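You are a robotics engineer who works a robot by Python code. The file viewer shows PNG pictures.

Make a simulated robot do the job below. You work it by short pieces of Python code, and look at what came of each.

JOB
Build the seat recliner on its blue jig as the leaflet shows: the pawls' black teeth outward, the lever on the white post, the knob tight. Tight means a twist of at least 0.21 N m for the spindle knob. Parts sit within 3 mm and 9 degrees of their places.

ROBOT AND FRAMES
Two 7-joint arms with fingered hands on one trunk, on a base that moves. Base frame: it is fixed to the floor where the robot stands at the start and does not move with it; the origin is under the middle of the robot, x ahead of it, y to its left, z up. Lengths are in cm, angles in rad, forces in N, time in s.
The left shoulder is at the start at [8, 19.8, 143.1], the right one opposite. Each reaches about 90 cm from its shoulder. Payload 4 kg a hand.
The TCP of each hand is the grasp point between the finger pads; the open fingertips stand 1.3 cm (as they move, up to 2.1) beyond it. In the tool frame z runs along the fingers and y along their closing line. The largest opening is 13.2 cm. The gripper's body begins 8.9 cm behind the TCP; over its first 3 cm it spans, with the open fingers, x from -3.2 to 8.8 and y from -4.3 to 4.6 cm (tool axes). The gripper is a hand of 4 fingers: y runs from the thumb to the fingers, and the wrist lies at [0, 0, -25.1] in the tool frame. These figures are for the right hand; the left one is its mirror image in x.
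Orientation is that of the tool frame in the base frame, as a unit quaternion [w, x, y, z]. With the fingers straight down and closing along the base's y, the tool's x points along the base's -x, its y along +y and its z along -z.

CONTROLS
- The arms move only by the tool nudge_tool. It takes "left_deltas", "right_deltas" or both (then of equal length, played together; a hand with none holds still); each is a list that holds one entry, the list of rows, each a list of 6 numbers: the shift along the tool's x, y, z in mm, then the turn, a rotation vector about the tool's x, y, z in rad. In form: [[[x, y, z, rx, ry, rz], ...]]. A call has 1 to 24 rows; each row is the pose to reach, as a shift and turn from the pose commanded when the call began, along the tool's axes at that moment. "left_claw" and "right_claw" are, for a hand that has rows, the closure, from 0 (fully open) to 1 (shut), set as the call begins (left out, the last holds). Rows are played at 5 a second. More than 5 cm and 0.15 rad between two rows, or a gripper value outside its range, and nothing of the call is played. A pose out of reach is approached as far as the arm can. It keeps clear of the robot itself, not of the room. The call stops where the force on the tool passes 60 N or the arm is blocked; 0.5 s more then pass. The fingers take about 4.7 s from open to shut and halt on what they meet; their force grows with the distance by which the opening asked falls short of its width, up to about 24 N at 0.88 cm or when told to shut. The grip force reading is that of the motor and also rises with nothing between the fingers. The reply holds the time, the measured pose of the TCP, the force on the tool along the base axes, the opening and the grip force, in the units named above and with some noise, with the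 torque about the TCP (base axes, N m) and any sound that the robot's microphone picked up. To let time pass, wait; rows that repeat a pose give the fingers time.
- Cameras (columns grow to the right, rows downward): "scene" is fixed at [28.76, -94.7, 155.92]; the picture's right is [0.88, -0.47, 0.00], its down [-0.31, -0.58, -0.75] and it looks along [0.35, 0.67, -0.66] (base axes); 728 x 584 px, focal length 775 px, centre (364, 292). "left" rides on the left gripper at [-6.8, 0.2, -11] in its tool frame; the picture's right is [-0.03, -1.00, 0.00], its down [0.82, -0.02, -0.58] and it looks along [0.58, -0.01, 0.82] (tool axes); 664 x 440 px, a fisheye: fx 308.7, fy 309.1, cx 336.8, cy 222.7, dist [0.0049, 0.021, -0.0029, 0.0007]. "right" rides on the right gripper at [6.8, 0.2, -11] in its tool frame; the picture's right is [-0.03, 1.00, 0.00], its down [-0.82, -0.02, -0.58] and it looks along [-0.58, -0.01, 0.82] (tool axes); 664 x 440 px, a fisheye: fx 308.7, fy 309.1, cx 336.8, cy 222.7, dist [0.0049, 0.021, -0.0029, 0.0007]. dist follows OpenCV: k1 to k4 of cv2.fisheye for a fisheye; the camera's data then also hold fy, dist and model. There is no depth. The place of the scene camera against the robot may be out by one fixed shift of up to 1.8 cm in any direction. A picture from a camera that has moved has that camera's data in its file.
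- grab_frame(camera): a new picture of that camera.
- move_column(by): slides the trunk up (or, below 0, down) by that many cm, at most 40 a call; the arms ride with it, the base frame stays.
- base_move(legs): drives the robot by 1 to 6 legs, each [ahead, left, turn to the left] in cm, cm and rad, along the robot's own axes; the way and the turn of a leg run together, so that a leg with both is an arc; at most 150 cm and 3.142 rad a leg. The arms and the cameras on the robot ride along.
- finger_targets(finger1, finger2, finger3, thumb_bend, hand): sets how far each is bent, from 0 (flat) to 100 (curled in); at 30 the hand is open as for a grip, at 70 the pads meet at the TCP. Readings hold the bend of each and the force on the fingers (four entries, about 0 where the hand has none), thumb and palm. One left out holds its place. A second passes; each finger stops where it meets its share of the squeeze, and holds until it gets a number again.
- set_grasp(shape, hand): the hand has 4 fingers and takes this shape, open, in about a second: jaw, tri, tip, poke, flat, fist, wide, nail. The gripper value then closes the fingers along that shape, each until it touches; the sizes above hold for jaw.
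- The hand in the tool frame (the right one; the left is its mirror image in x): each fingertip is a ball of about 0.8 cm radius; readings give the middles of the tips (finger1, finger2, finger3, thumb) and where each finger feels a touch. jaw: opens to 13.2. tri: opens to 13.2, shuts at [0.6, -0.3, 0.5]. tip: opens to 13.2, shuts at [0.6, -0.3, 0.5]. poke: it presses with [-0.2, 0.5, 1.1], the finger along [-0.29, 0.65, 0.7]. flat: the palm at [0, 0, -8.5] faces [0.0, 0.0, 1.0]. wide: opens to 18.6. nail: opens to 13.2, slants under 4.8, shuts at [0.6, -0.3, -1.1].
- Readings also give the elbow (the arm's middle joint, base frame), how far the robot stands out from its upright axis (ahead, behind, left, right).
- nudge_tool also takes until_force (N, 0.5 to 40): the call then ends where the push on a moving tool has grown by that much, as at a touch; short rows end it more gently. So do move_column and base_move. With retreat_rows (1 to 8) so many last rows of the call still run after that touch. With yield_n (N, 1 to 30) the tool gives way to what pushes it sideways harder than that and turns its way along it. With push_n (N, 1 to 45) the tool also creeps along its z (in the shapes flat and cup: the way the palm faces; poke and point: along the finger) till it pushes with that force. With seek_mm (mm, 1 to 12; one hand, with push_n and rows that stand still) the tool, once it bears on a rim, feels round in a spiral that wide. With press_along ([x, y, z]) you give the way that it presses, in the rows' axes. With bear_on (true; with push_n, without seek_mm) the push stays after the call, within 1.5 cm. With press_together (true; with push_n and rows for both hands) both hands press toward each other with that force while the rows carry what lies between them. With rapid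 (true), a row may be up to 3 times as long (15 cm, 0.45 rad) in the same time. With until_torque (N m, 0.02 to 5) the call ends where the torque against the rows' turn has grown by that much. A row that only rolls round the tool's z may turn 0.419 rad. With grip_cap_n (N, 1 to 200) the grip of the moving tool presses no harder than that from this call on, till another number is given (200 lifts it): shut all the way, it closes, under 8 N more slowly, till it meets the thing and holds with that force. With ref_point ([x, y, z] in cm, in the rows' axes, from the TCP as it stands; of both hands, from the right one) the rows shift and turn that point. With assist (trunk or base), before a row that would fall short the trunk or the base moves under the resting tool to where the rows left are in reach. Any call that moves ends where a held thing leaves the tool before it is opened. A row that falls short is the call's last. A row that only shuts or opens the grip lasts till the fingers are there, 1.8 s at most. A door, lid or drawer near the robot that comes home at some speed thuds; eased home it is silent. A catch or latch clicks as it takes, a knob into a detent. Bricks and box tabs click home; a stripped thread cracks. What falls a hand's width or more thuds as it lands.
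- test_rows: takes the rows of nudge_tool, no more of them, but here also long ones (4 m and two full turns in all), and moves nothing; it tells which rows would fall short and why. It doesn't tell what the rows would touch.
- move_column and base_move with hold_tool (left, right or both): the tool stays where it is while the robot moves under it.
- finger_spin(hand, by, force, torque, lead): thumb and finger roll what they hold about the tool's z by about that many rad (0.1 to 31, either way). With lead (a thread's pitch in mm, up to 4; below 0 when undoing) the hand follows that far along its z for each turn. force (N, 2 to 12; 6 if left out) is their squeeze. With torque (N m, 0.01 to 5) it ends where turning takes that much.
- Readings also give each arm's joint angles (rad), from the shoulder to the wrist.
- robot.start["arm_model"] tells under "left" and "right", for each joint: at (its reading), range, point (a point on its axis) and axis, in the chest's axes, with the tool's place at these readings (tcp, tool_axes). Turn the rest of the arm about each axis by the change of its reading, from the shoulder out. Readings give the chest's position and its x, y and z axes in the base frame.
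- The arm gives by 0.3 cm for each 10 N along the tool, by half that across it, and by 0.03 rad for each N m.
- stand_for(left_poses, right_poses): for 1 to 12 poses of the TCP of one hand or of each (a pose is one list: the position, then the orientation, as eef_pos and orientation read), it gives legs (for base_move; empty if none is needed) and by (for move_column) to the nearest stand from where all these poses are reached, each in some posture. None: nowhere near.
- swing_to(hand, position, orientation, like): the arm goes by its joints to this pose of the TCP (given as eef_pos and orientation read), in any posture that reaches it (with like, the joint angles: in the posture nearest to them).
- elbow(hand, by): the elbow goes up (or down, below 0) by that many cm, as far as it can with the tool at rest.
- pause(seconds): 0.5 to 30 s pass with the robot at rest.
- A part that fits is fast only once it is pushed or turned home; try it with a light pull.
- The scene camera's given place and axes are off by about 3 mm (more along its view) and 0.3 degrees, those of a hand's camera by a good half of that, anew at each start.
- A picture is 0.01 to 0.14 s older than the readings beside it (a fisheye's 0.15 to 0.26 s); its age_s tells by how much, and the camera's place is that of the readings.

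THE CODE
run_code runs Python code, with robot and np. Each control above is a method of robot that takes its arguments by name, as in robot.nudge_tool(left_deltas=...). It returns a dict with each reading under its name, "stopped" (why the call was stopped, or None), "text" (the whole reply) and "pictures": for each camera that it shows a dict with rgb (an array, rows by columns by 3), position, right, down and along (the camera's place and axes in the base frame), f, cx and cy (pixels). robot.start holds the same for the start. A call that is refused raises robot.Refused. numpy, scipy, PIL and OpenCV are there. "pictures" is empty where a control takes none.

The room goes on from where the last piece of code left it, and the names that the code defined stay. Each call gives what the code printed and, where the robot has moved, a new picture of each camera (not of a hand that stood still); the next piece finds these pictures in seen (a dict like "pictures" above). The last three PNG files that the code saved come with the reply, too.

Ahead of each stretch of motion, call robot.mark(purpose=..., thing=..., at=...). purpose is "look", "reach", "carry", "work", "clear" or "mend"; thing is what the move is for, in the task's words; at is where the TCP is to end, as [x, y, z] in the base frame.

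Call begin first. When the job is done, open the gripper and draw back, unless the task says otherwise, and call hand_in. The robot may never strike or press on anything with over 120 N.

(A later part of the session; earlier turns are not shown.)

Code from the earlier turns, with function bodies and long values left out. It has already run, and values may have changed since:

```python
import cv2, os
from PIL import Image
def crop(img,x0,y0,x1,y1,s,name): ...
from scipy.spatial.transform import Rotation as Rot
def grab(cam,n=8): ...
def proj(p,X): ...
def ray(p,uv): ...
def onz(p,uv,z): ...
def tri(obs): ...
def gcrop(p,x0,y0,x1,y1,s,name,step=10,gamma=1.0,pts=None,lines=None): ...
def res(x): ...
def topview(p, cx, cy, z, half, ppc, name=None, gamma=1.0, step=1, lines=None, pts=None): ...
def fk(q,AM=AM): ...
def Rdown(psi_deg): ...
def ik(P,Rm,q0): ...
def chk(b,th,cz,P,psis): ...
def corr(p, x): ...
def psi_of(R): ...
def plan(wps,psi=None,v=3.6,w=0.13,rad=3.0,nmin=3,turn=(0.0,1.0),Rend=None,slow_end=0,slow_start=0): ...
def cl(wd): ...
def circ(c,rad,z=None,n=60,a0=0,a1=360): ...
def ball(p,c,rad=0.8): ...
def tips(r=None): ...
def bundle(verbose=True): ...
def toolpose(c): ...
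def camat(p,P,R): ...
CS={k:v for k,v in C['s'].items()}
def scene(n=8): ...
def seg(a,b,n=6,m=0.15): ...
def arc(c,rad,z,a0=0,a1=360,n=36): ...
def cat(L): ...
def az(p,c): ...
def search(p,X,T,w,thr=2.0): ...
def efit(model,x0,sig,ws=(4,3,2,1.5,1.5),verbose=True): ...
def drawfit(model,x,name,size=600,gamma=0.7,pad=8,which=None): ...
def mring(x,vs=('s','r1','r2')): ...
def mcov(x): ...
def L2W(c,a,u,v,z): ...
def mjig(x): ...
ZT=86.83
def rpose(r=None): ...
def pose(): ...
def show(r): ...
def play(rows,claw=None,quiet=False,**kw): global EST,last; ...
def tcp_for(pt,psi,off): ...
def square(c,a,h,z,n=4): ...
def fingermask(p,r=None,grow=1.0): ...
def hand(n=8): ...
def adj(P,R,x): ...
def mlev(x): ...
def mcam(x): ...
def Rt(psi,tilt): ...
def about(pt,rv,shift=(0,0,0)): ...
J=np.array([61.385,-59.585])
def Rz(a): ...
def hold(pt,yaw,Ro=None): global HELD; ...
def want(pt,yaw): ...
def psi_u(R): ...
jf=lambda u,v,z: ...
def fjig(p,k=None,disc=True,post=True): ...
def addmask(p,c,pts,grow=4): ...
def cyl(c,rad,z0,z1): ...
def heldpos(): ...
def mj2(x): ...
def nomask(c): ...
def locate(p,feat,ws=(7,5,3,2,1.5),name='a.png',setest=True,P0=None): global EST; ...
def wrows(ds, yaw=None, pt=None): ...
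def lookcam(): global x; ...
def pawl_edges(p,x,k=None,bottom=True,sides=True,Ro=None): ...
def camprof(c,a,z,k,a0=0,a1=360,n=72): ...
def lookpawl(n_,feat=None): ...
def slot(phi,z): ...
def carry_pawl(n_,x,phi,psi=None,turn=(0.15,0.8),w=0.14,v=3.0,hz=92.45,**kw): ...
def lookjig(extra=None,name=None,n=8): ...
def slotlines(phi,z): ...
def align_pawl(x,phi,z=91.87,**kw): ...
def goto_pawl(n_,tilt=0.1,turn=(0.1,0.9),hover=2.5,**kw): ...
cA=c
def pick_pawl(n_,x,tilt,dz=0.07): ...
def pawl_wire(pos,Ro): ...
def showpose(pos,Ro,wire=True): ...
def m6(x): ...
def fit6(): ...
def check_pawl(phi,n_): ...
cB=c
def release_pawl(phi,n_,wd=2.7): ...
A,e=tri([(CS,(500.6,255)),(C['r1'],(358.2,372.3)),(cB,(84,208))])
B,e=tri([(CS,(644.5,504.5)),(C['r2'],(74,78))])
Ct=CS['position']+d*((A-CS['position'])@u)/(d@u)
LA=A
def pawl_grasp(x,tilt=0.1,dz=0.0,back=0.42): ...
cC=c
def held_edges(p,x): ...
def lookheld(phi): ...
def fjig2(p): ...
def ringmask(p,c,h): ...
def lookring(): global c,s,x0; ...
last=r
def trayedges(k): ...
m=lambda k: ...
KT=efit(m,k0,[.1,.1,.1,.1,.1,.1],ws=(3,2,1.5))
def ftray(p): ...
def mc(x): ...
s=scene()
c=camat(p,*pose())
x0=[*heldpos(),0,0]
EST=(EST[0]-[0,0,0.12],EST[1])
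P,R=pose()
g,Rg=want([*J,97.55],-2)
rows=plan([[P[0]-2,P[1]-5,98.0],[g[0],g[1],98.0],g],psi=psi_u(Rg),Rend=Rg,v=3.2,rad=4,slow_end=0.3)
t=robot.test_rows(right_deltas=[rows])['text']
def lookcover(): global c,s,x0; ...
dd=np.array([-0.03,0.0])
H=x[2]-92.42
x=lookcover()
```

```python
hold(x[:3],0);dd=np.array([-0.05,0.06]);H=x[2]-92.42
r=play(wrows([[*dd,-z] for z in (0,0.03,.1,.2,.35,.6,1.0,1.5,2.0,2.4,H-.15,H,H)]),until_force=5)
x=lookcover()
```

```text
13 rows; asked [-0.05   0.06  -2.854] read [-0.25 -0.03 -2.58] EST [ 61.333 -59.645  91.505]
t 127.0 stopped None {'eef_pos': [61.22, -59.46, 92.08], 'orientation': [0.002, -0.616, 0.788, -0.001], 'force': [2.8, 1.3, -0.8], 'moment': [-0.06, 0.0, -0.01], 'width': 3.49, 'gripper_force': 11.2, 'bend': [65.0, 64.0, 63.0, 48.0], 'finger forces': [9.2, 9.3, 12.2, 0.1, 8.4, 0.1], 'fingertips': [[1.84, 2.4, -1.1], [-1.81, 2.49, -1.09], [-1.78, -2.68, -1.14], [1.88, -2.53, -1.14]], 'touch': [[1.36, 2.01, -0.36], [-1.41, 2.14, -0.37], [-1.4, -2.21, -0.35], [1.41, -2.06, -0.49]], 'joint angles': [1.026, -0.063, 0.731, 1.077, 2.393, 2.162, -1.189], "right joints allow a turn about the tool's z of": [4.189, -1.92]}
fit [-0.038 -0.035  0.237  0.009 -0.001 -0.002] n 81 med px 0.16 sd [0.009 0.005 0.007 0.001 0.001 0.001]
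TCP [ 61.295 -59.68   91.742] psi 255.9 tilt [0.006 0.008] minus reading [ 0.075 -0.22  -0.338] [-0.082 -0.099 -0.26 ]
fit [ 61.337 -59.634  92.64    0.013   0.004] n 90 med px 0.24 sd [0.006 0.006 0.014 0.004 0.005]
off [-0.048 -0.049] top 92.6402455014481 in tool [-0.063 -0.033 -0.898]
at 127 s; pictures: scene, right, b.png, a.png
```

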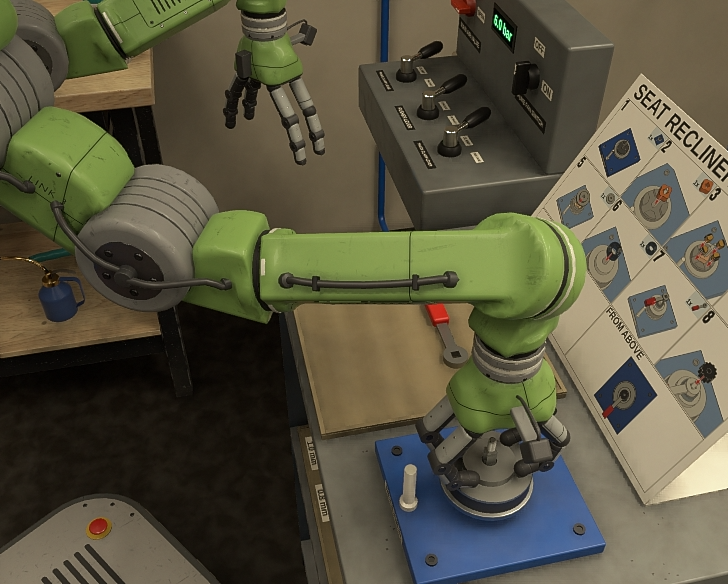

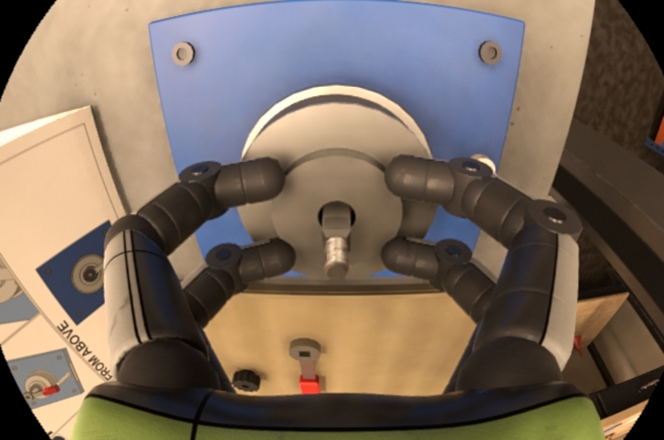

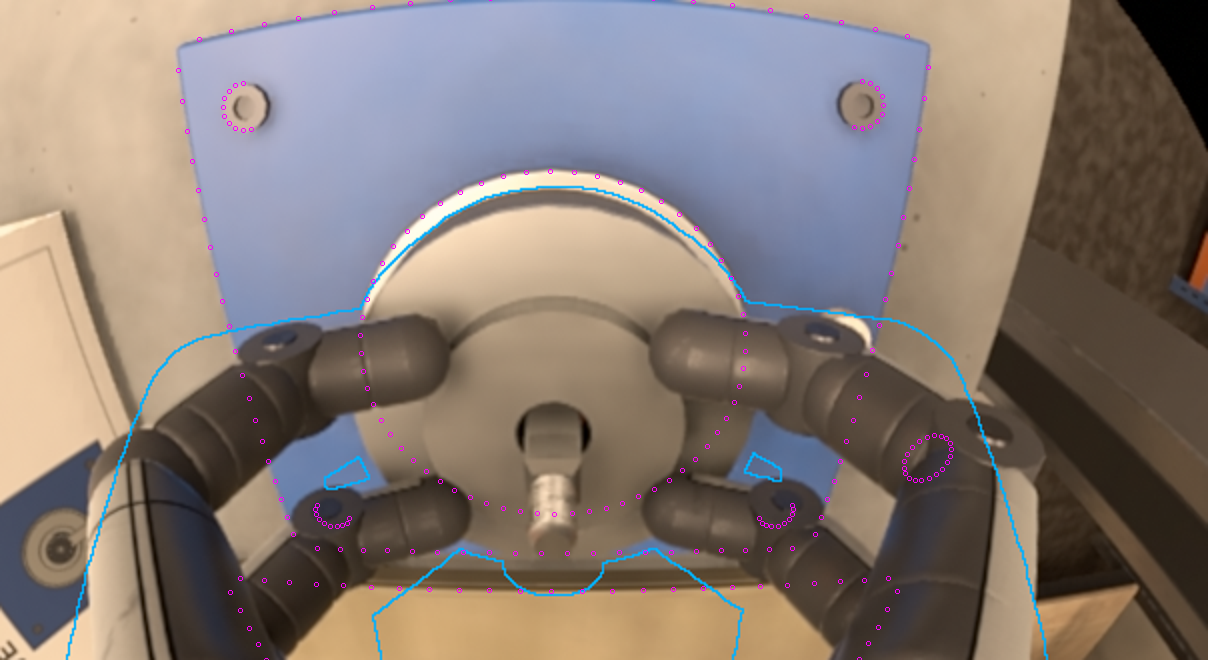

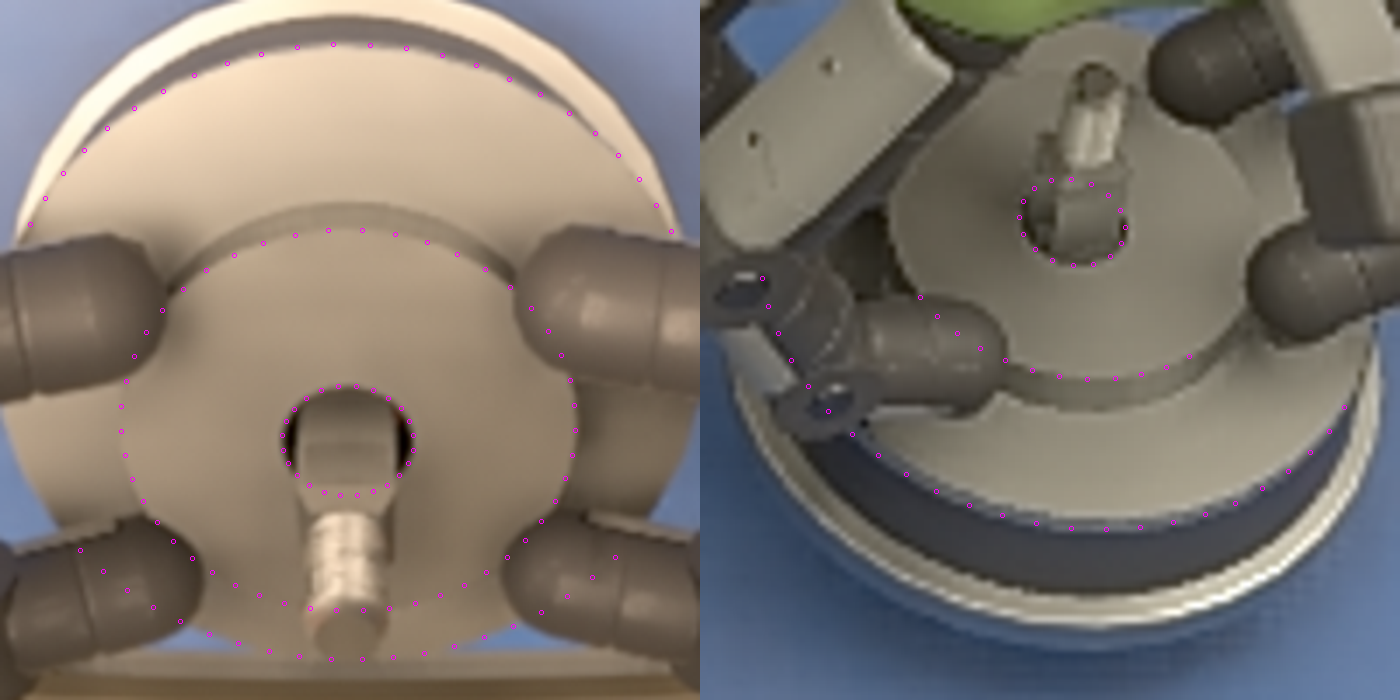

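```python
Lu=(B-A)/np.linalg.norm(B-A);Lv=(Ct-A)/np.linalg.norm(Ct-A)
def leaf(p,u0,u1,v0,v1,ppc,gamma=.6):
    U,V=np.meshgrid(np.arange(u0,u1,1/ppc),np.arange(v1,v0,-1/ppc));X=LA+U[...,None]*Lu+V[...,None]*Lv;uv=proj(p,X).astype(np.float32)
    return (255*(np.clip(cv2.remap(p['rgb'].astype(np.float32),uv[...,0],uv[...,1],cv2.INTER_CUBIC),0,255)/255)**gamma).astype(np.uint8)
Image.fromarray(np.concatenate([leaf(cC,10,22,9,19,60,.5),leaf(CS,10,22,9,19,60,.5)],1)).save('a.png')
Image.fromarray(leaf(CS,0,42,0,30,33,.8)).save('b.png')
def spiral(c,r0,dr,z,a,t0,t1,n):
    t=t0+(np.arange(n)+.5)/n*(t1-t0);f=lambda t:np.stack([c[0]+(r0+dr*t/360)*np.cos(np.radians(a+t)),c[1]+(r0+dr*t/360)*np.sin(np.radians(a+t)),np.full(len(t),z)],1)
    T=f(t+.1)-f(t);return f(t),T/np.linalg.norm(T,axis=1,keepdims=True)
def msp(k):
    return [(v,cat([spiral(k,k[3],.26,k[2],15,15,345,40),spiral(k,k[4],.26,k[2],15,15,345,24),spiral(k,k[3],.26,ZT,15,az(v,(60.5,-19.8))%360-15-45,az(v,(60.5,-19.8))%360-15+45,10)])) for v in (cA,cB,CS)]
xs=efit(msp,[60.5,-19.85,87.7,1.68,0.74],[.2,.2,.2,.1,.1],ws=(3,2,1.2));drawfit(msp,xs,'c.png',480,gamma=.5)
```

```text
fit [ 60.432 -19.82   87.513   1.72    0.764] n 210 med px 0.21 sd [0.003 0.005 0.009 0.003 0.004]
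at 127 s; pictures: a.png, b.png, c.png
```

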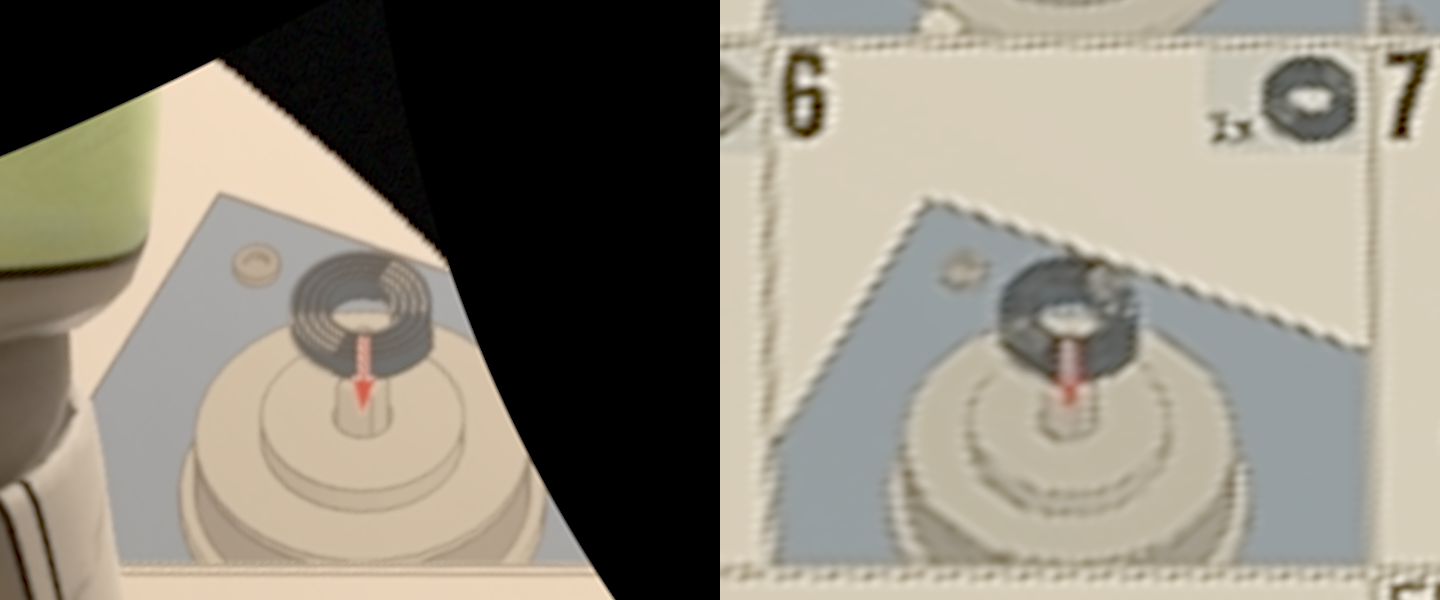

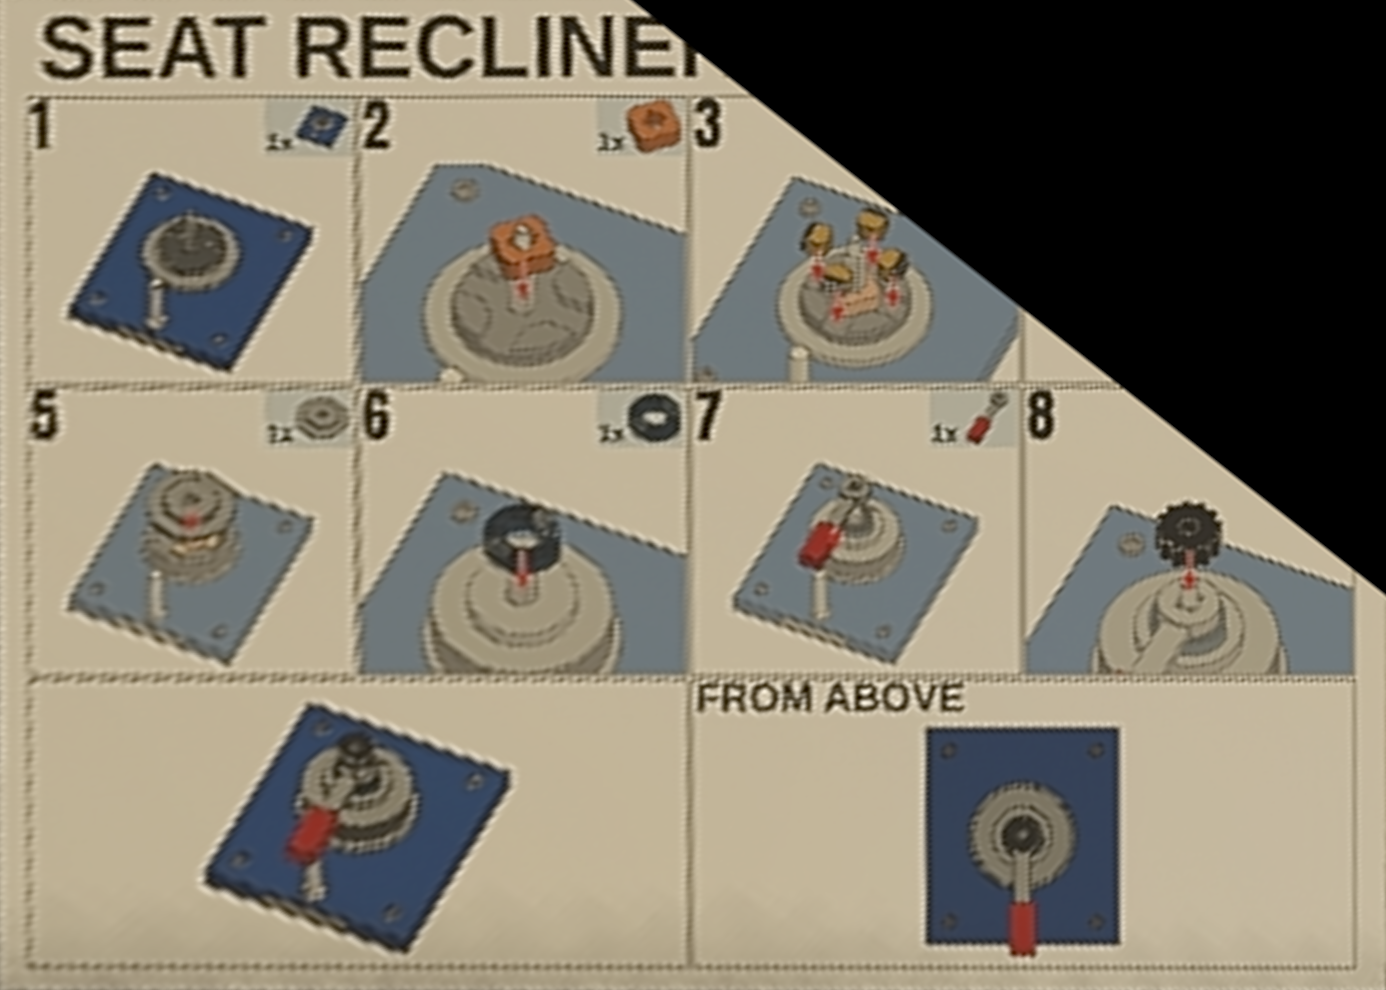

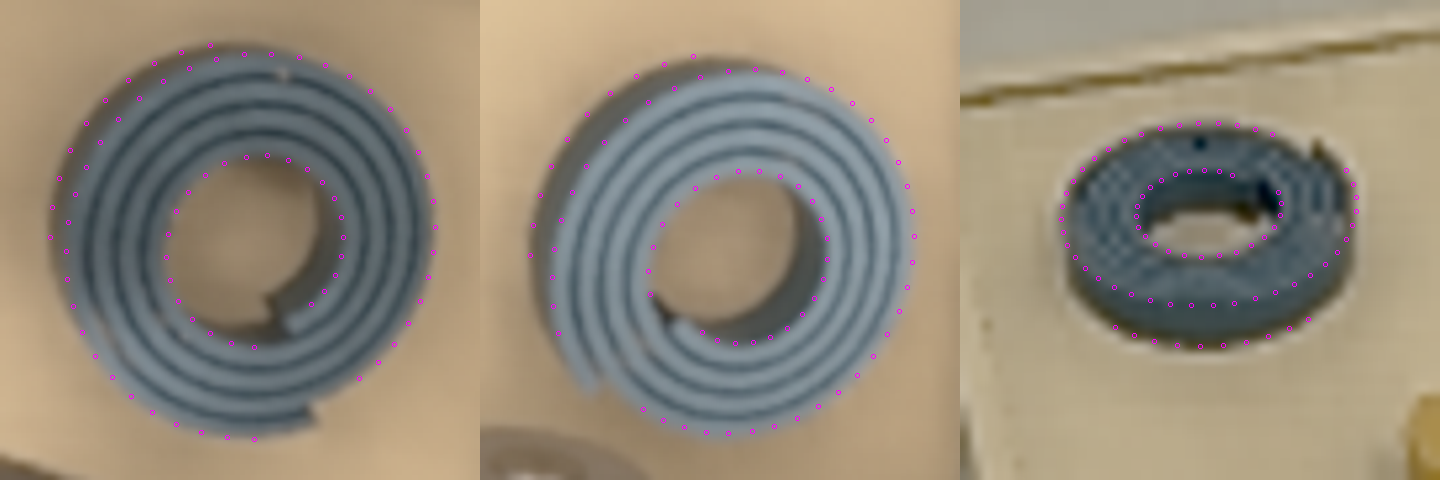

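```python
P,R=pose();robot.mark(purpose='clear',thing='cover',at=[P[0],P[1],94.5])
r=play(wrows([[.07,.03,-.05]]*4+[[.07,.03,z] for z in(.3,1.0,1.8,2.2,2.3)]),claw=cl(4.6))
g=np.array([xs[0],xs[1],87.75]);PSI=257
robot.mark(purpose='reach',thing='spring',at=[g[0],g[1],86.7])
P,R=pose();rows=plan([[P[0],P[1],97.8],[g[0],g[1],95],g],psi=PSI,v=3.5,rad=3,slow_end=0.5)
t=robot.test_rows(right_deltas=[rows])['text'];print(len(rows),t);assert t.startswith('every') and not r['stopped']
r=play(rows,claw=cl(3.1))
def spr_edges(k,a=15): return cat([spiral(k,1.72,.26,k[2],a,15,345,40),spiral(k,.764,.26,k[2],a,15,345,24)])
fspr=lambda v:cat([ftray(v),spr_edges(xs)])
p=hand();c=locate(p,fspr);s=scene(16);P,R=pose();print('spring in tool',R.T@(xs[:3]-P))
m=lambda k:[(s,cat([arc(k,4.31,k[2]-.8,-30,120,24),arc(k,2.6,k[2],170,290,16),arc(k,4.31,k[2]-.8,150,300,24)]))]
k=efit(m,[*J,92.5],[.03,.03,.3],ws=(2,1.5));drawfit(m,k,'b.png',700,pad=15)
```

```text
9 rows; asked [0.07 0.03 2.3 ] read [-0.02  0.09  2.06] EST [ 61.365 -59.65   94.042]
t 129.9 stopped None {'eef_pos': [61.2, -59.37, 94.14], 'orientation': [0.001, -0.616, 0.788, -0.001], 'force': [-0.6, -0.4, 0.1], 'moment': [0.03, 0.02, -0.03], 'width': 4.75, 'gripper_force': 0.1, 'bend': [60.0, 60.0, 60.0, 42.0], 'finger forces': [0.1, 0.0, 0.0, 0.0, 0.0, 0.0], 'fingertips': [[1.83, 3.14, -1.06], [-1.81, 3.15, -1.13], [-1.76, -3.1, -1.08], [1.81, -3.04, -1.12]], 'joint angles': [1.023, -0.084, 0.794, 1.084, 2.34, 2.246, -1.237], "right joints allow a turn about the tool's z of": [4.363, -1.92]}
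18 every row is in reach
right fingertips at the last pose, as now bent (base frame): [[57.0, -20.6, 88.6], [57.8, -17.1, 88.6], [63.9, -18.5, 88.6], [63.1, -22.0, 88.6]]
18 rows; asked [-0.933 39.83  -6.292] read [-0.69 39.84 -6.61] EST [ 60.432 -19.82   87.75 ]
t 134.3 stopped None {'eef_pos': [60.51, -19.53, 87.53], 'orientation': [-0.006, -0.622, 0.783, -0.005], 'force': [0.2, -0.1, 0.4], 'moment': [-0.03, -0.05, -0.02], 'width': 3.01, 'gripper_force': 0.0, 'bend': [66.0, 66.0, 66.0, 50.0], 'finger forces': [0.0, 0.1, 0.0, 0.1, 0.0, 0.1], 'fingertips': [[1.81, 2.3, -1.14], [-1.8, 2.25, -1.03], [-1.71, -2.2, -1.01], [1.78, -2.42, -1.15]], 'joint angles': [-0.037, -0.225, 0.522, 1.419, 2.393, 2.133, -0.127], "right joints allow a turn about the tool's z of": [3.142, -2.967]}
fit [-0.027  0.345 -0.646 -0.001 -0.01   0.016] n 60 med px 0.57 sd [0.007 0.017 0.026 0.004 0.003 0.003]
TCP [ 60.405 -19.475  87.104] psi 257.77 tilt [ 0.008 -0.014] minus reading [-0.105  0.055 -0.426] [-0.105  0.176 -0.274]
spring in tool [ 0.336 -0.104 -0.404]
fit [ 61.371 -59.613  92.57 ] n 64 med px 0.12 sd [0.02  0.021 0.038]
at 134 s; pictures: scene, right, a.png, b.png
```

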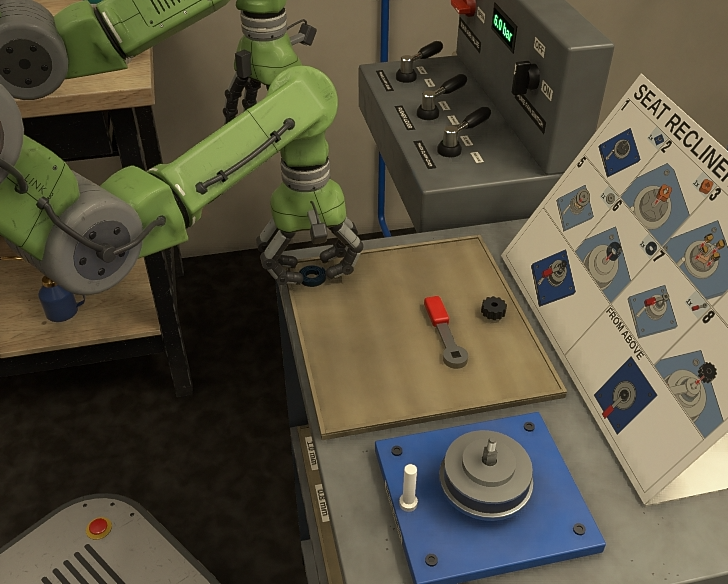

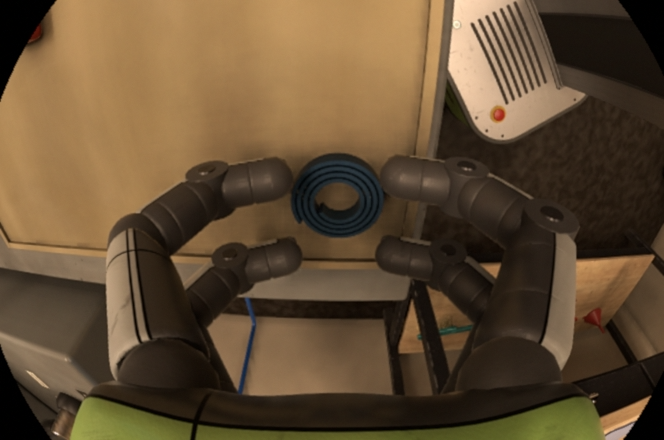

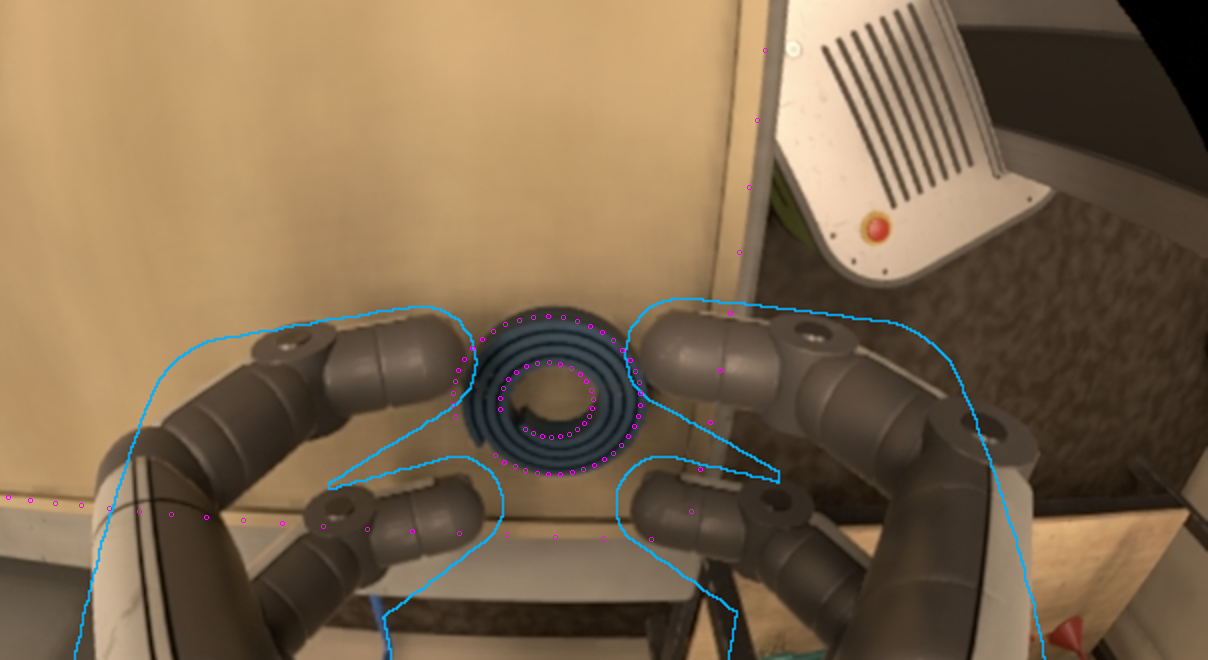

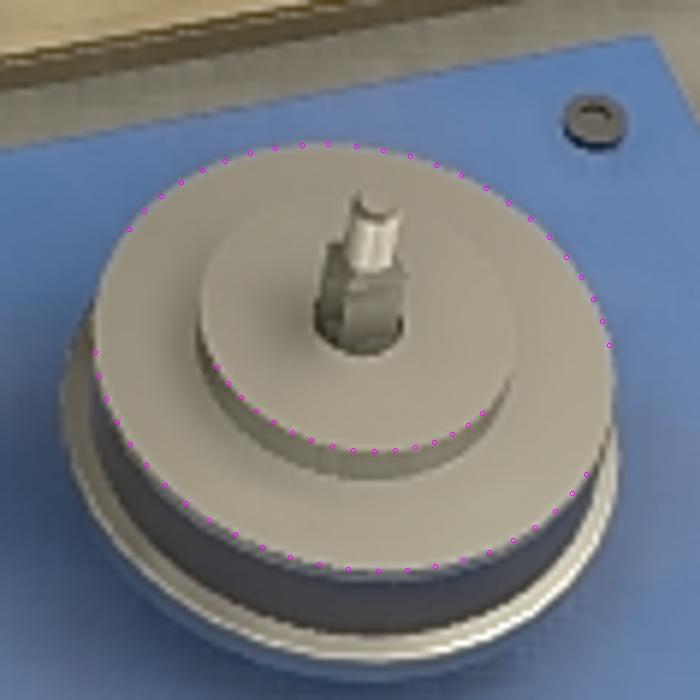

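```python
for z0 in (87.3,87.45):
    c=locate(p,fspr,P0=np.array([60.5,-19.55,z0]),ws=(3,2,1.5,1.2));P,R=pose();print('spring in tool',R.T@(xs[:3]-P))
T=P+np.array(last['right_fingertips'])@R.T
u=proj(s,P).astype(int);gcrop(s,u[0]-45,u[1]-30,u[0]+45,u[1]+20,13,'c.png',gamma=.6,lines=[ball(s,t,0.65) for t in T],step=5,pts=proj(s,spr_edges(xs)[0]))
```

```text
fit [ 0.023 -0.098 -0.066 -0.002 -0.002  0.   ] n 73 med px 0.13 sd [0.005 0.013 0.021 0.003 0.003 0.003]
TCP [ 60.523 -19.648  87.234] psi 256.87 tilt [ 0.    -0.015] minus reading [ 0.013 -0.118 -0.296] [ 0.013  0.003 -0.144]
spring in tool [ 0.192  0.048 -0.276]
fit [ 0.08   0.171 -0.189 -0.007 -0.007  0.004] n 54 med px 0.34 sd [0.008 0.015 0.026 0.004 0.004 0.003]
TCP [ 60.58  -19.379  87.261] psi 257.11 tilt [ 0.006 -0.02 ] minus reading [ 0.07   0.151 -0.269] [ 0.07   0.272 -0.117]
spring in tool [ 0.467  0.044 -0.244]
at 134 s; pictures: a.png, c.png
```

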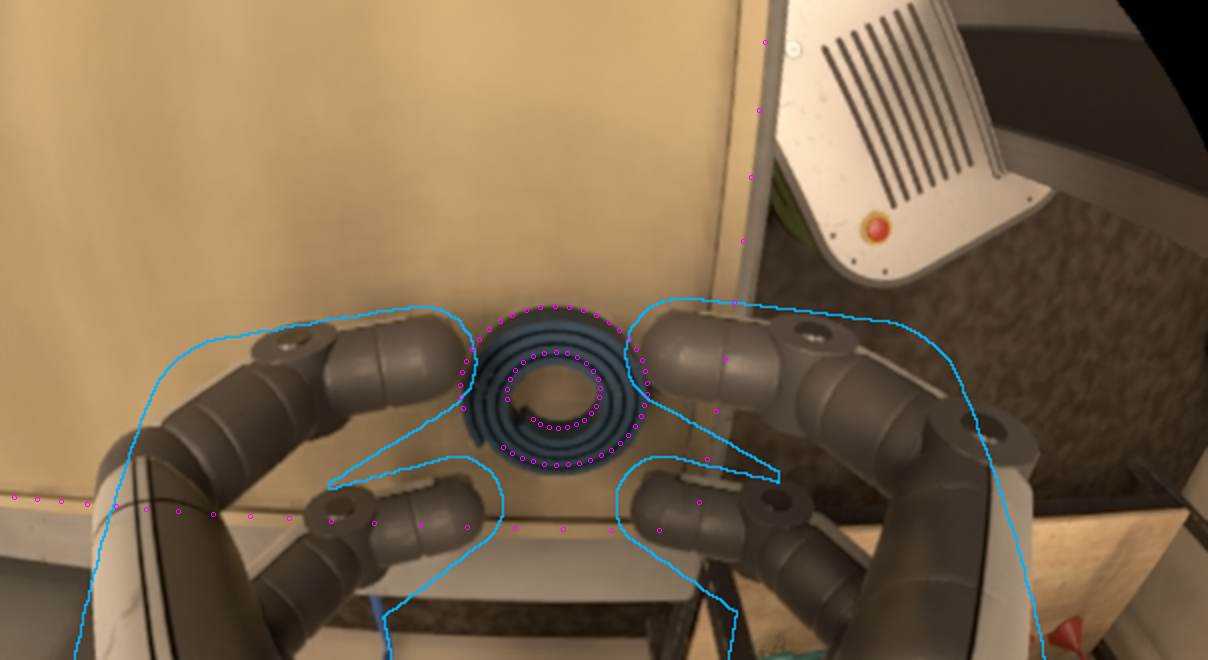

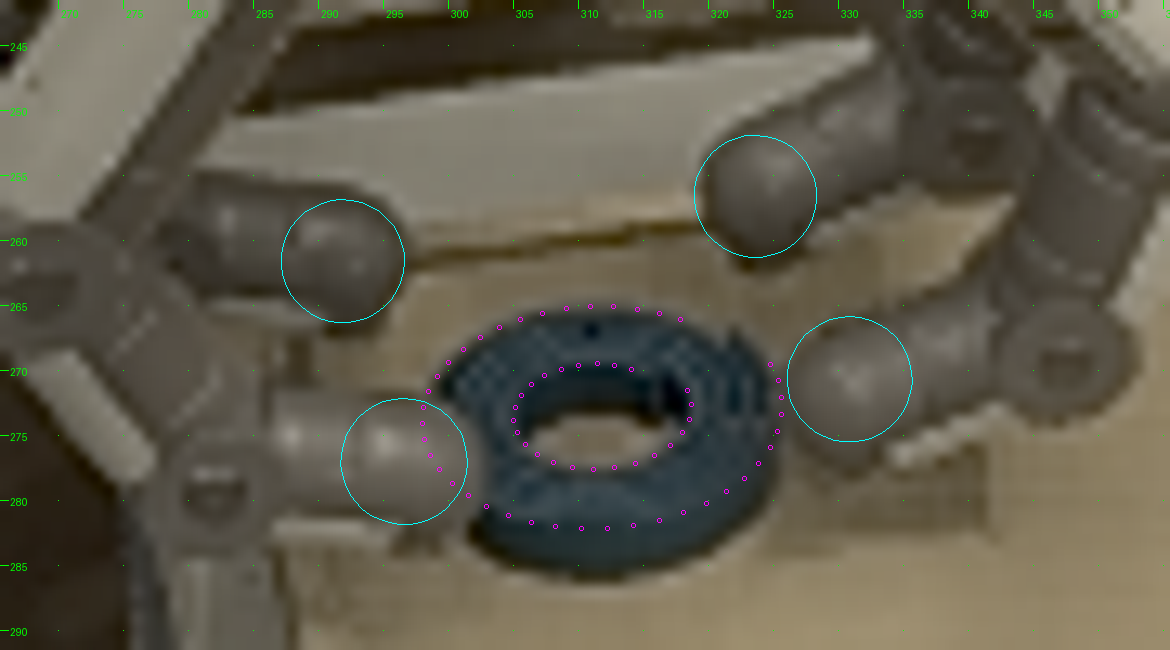

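```python
c=locate(p,fspr,P0=np.array([60.52,-19.65,87.23]),ws=(2,1.5,1.2),name=None);P,R=pose()
g=np.array([xs[0],xs[1],86.72])+Rdown(257)@[0.06,0,0];rv=Rot.from_matrix(R.T@Rdown(257)).as_rotvec();d=g-P
r=play([about([0,0,0],rv*a,R.T@(d*[a,a,f])) for a,f in((.6,0.1),(1,.4),(1,.75),(1,1),(1,1))],until_force=3)
p=hand();c=locate(p,fspr,P0=g,ws=(3,2,1.5,1.2));P,R=pose();e=R.T@(xs[:3]-P);print('spring in tool',e)
```

```text
fit [ 0.003  0.002  0.004 -0.002 -0.002  0.   ] n 73 med px 0.13 sd [0.005 0.013 0.021 0.003 0.003 0.003]
TCP [ 60.523 -19.648  87.234] psi 256.87 tilt [ 0.    -0.015] minus reading [ 0.013 -0.118 -0.296] [ 0.013  0.003 -0.144]
5 rows; asked [-0.104 -0.23  -0.514] read [-0.11 -0.22 -0.42] EST [ 60.419 -19.878  86.72 ]
t 135.5 stopped None {'eef_pos': [60.4, -19.75, 87.11], 'orientation': [0.0, -0.621, 0.783, 0.002], 'force': [-0.4, 0.4, 1.2], 'moment': [-0.01, -0.01, 0.01], 'width': 3.01, 'gripper_force': 0.1, 'bend': [66.0, 66.0, 66.0, 50.0], 'finger forces': [0.0, 0.0, 0.1, 0.1, 0.0, 0.0], 'fingertips': [[1.81, 2.3, -1.14], [-1.8, 2.25, -1.03], [-1.71, -2.2, -1.01], [1.78, -2.42, -1.15]], 'joint angles': [-0.019, -0.23, 0.51, 1.424, 2.424, 2.107, -0.126], "right joints allow a turn about the tool's z of": [3.142, -2.967]}
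fit [-0.036 -0.015  0.011 -0.003 -0.003 -0.   ] n 83 med px 0.13 sd [0.006 0.014 0.02  0.003 0.003 0.003]
TCP [ 60.383 -19.893  86.731] psi 256.88 tilt [-0.001  0.001] minus reading [-0.017 -0.143 -0.379] [ 0.007  0.058 -0.147]
spring in tool [-0.083 -0.031 -0.782]
at 136 s; pictures: scene, right, a.png
```

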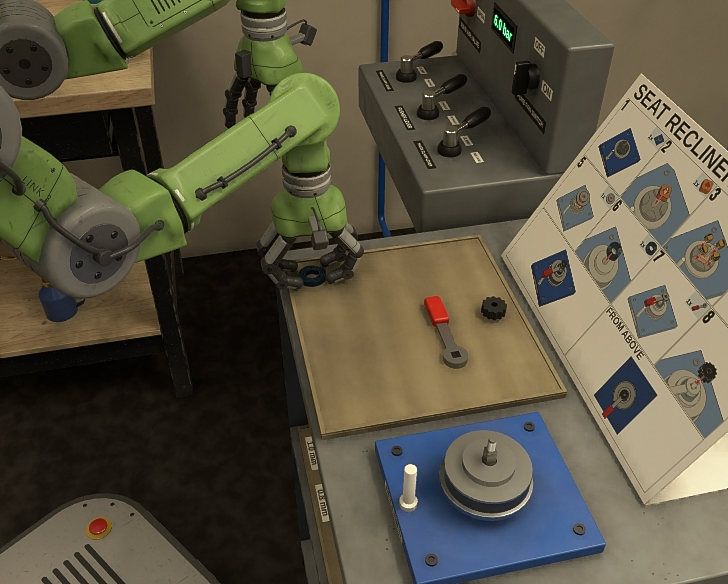

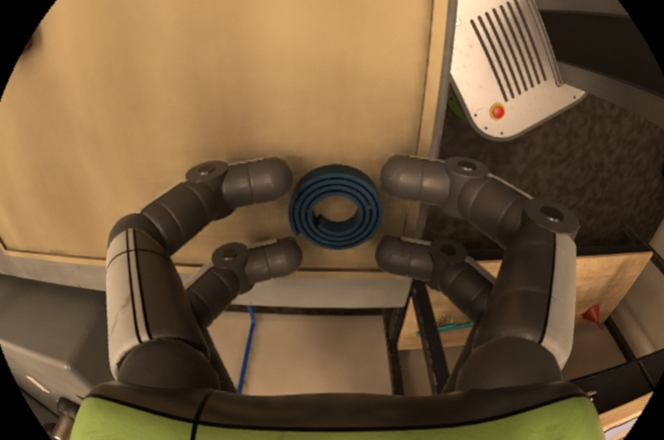

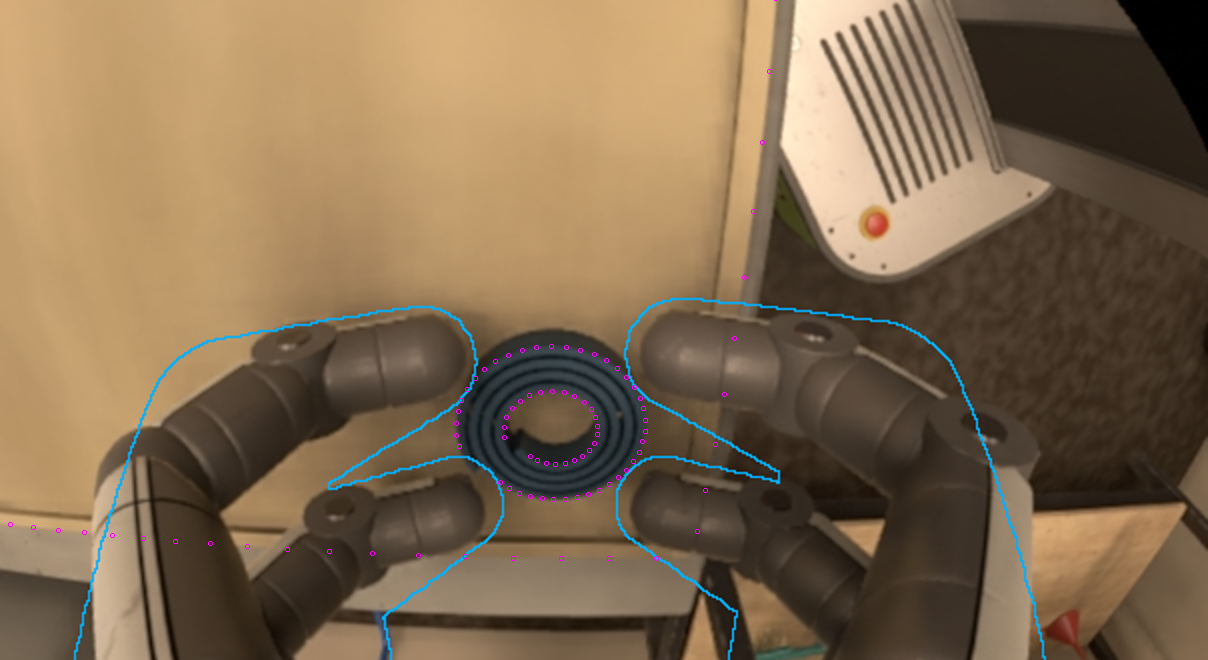

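```python
E0=pose();r=play([[0]*6],claw=1,grip_cap_n=8)
p=hand(12);s=scene();c=camat(p,*E0)
def ms(x):
    Ro=Rot.from_rotvec([x[3],x[4],0]).as_matrix();X,T=spr_edges((0,0,0),SA)
    return [(c,(X@Ro.T+x[:3],T@Ro.T))]
SA=15;x=efit(ms,[*xs[:3],0,0],[.2,.2,.1,.03,.03],ws=(2.5,2,1.5));drawfit(ms,x,'a.png',700,pad=20,gamma=.5);hold(x[:3],SA);print(HELD[0])
topview(c,*x[:3],2.5,140,'b.png',gamma=.5,lines=[[x,L2W(x,15,2.3,0,0)]])
```

```text
1 rows; asked [0. 0. 0.] read [-0.01  0.    0.03] EST [ 60.383 -19.893  86.731]
t 136.8 stopped None {'left_mean force': [0.02, -0.14, 0.02], 'eef_pos': [60.39, -19.75, 87.14], 'orientation': [0.0, -0.621, 0.783, 0.002], 'force': [-0.7, -0.1, 1.9], 'mean force': [0.01, 0.19, 0.5], 'moment': [0.01, -0.03, 0.02], 'width': 1.92, 'gripper_force': 5.3, 'bend': [71.0, 70.0, 70.0, 54.0], 'finger forces': [6.7, 5.7, 7.3, 0.0, 3.6, 0.0], 'fingertips': [[1.82, 1.68, -1.1], [-1.83, 1.73, -1.14], [-1.75, -1.87, -1.05], [1.93, -1.82, -1.16]], 'touch': [[1.41, 1.18, -0.36], [-1.43, 1.17, -0.32], [-1.47, -1.3, -0.32], [1.34, -1.12, -0.38]], 'joint angles': [-0.021, -0.232, 0.51, 1.426, 2.424, 2.107, -0.127], "right joints allow a turn about the tool's z of": [3.142, -2.967]}
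fit [ 60.417 -19.879  87.51   -0.003  -0.005] n 45 med px 0.14 sd [0.009 0.024 0.038 0.008 0.011]
[-0.022 -0.03  -0.78 ]
at 137 s; pictures: scene, right, a.png, b.png
```

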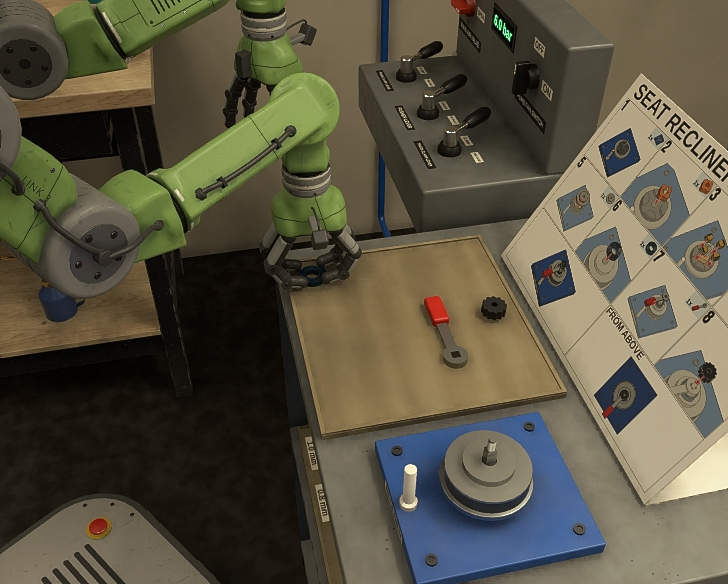

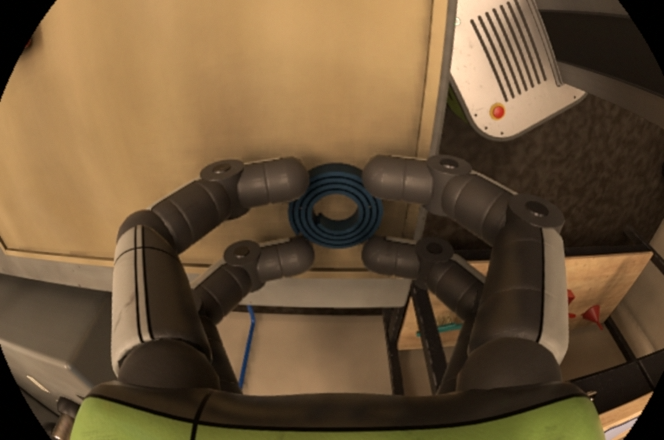

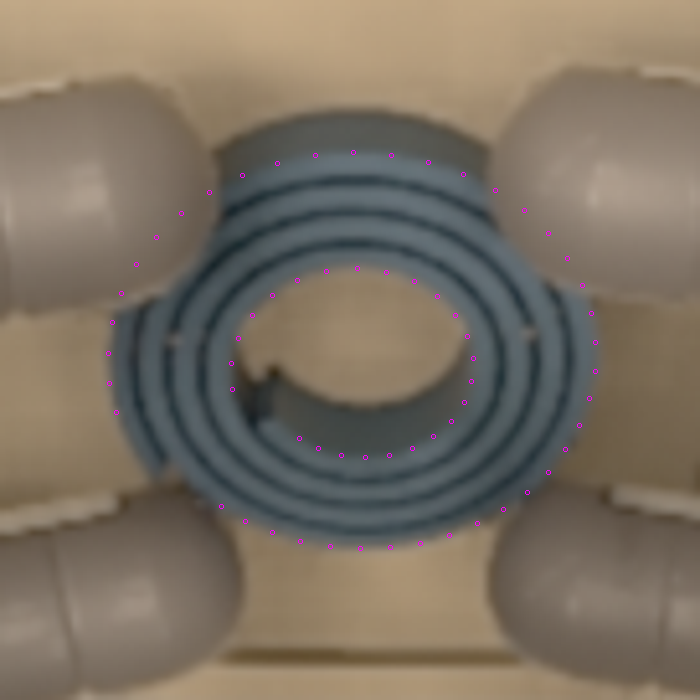

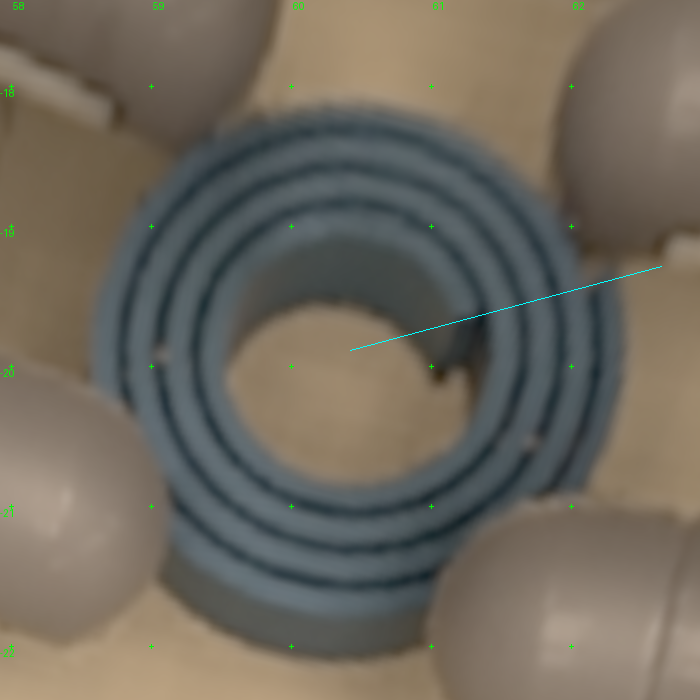

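```python
SA=15-122;P,R=pose();g,Rg=want([*J,97.3],SA)
robot.mark(purpose='carry',thing='spring',at=want([*J,93.25],SA)[0].tolist())
rows=plan([[P[0],P[1],91.5],[g[0],g[1]+7,97.6],[g[0],g[1],97.6],g],psi=psi_u(Rg),Rend=Rg,v=3.6,w=0.142,rad=3,slow_start=0.5,turn=(0.03,0.97))
t=robot.test_rows(right_deltas=[rows])['text'];print(len(rows),t);assert t.startswith('every')
r=play(rows)
ZC=92.55
def fjig3(v):
    return cat([fjig(v,disc=False),trayedges(KT),arc(J+[-.01,-.025],4.31,ZC-0.87,az(v,J)-70,az(v,J)+70,24)])
def lookspring():
    global c,s
    p=hand(12);s=scene();fm=p['mask'].copy();c0=camat(p,*pose());h=heldpos();addmask(p,c0,cyl(h,2,h[2]-.7,h[2]),3);addmask(p,c0,cyl(J,3.9,91.5,91.7),0);addmask(p,c0,cyl(J,.7,91.4,95.8),2)
    c=locate(p,fjig3,name='b.png');c['mask']=fm;h=heldpos()
    if h[2]<95.7: addmask(c,c,cyl(J,.7 if h[2]<94.4 else .4,h[2],95.8),1)
    x=efit(ms,[*h,0,0],[.1,.1,.02,.02,.02],ws=(2,1.5));drawfit(lambda x:ms(x)+[(s,spr_edges(x,SA))],x,'a.png',650,pad=15,gamma=.5);P,R=pose();print('off',x[:2]-J,'top',x[2],'in tool',R.T@(x[:3]-P));return x
x=lookspring()
```

```text
21 every row is in reach
right fingertips at the last pose, as now bent (base frame): [[61.3, -57.0, 97.7], [63.9, -59.5, 97.7], [61.4, -62.0, 97.6], [58.8, -59.4, 97.7]]
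21 rows; asked [  1.009 -39.656   9.79 ] read [  1.01 -39.78   9.54] EST [ 61.391 -59.548  96.52 ]
t 141.6 stopped None {'eef_pos': [61.4, -59.53, 96.68], 'orientation': [0.0, 0.38, 0.925, 0.002], 'force': [0.3, -1.7, -1.0], 'moment': [0.02, 0.0, -0.01], 'width': 1.85, 'gripper_force': 8.0, 'bend': [71.0, 70.0, 70.0, 54.0], 'finger forces': [9.0, 6.9, 9.5, 0.0, 5.9, 0.0], 'fingertips': [[1.82, 1.68, -1.1], [-1.83, 1.73, -1.14], [-1.75, -1.87, -1.05], [1.93, -1.82, -1.16]], 'touch': [[1.46, 1.2, -0.36], [-1.35, 1.21, -0.3], [-1.42, -1.29, -0.28], [1.36, -1.17, -0.41]], 'joint angles': [1.026, 0.072, 0.501, 1.363, 2.152, 2.513, 0.679], "right joints allow a turn about the tool's z of": [2.443, -4.014]}
fit [ 0.077 -0.272  0.013  0.008  0.001 -0.004] n 115 med px 0.38 sd [0.01  0.008 0.013 0.001 0.001 0.001]
TCP [ 61.468 -59.82   96.533] psi 134.87 tilt [-0.     0.012] minus reading [ 0.068 -0.29  -0.147] [ 0.043 -0.37  -0.053]
fit [ 61.432 -59.865  97.317   0.005  -0.008] n 39 med px 0.21 sd [0.009 0.01  0.018 0.009 0.01 ]
off [ 0.047 -0.28 ] top 97.31711086272729 in tool [ 0.001 -0.05  -0.784]
at 142 s; pictures: scene, right, b.png, a.png
```

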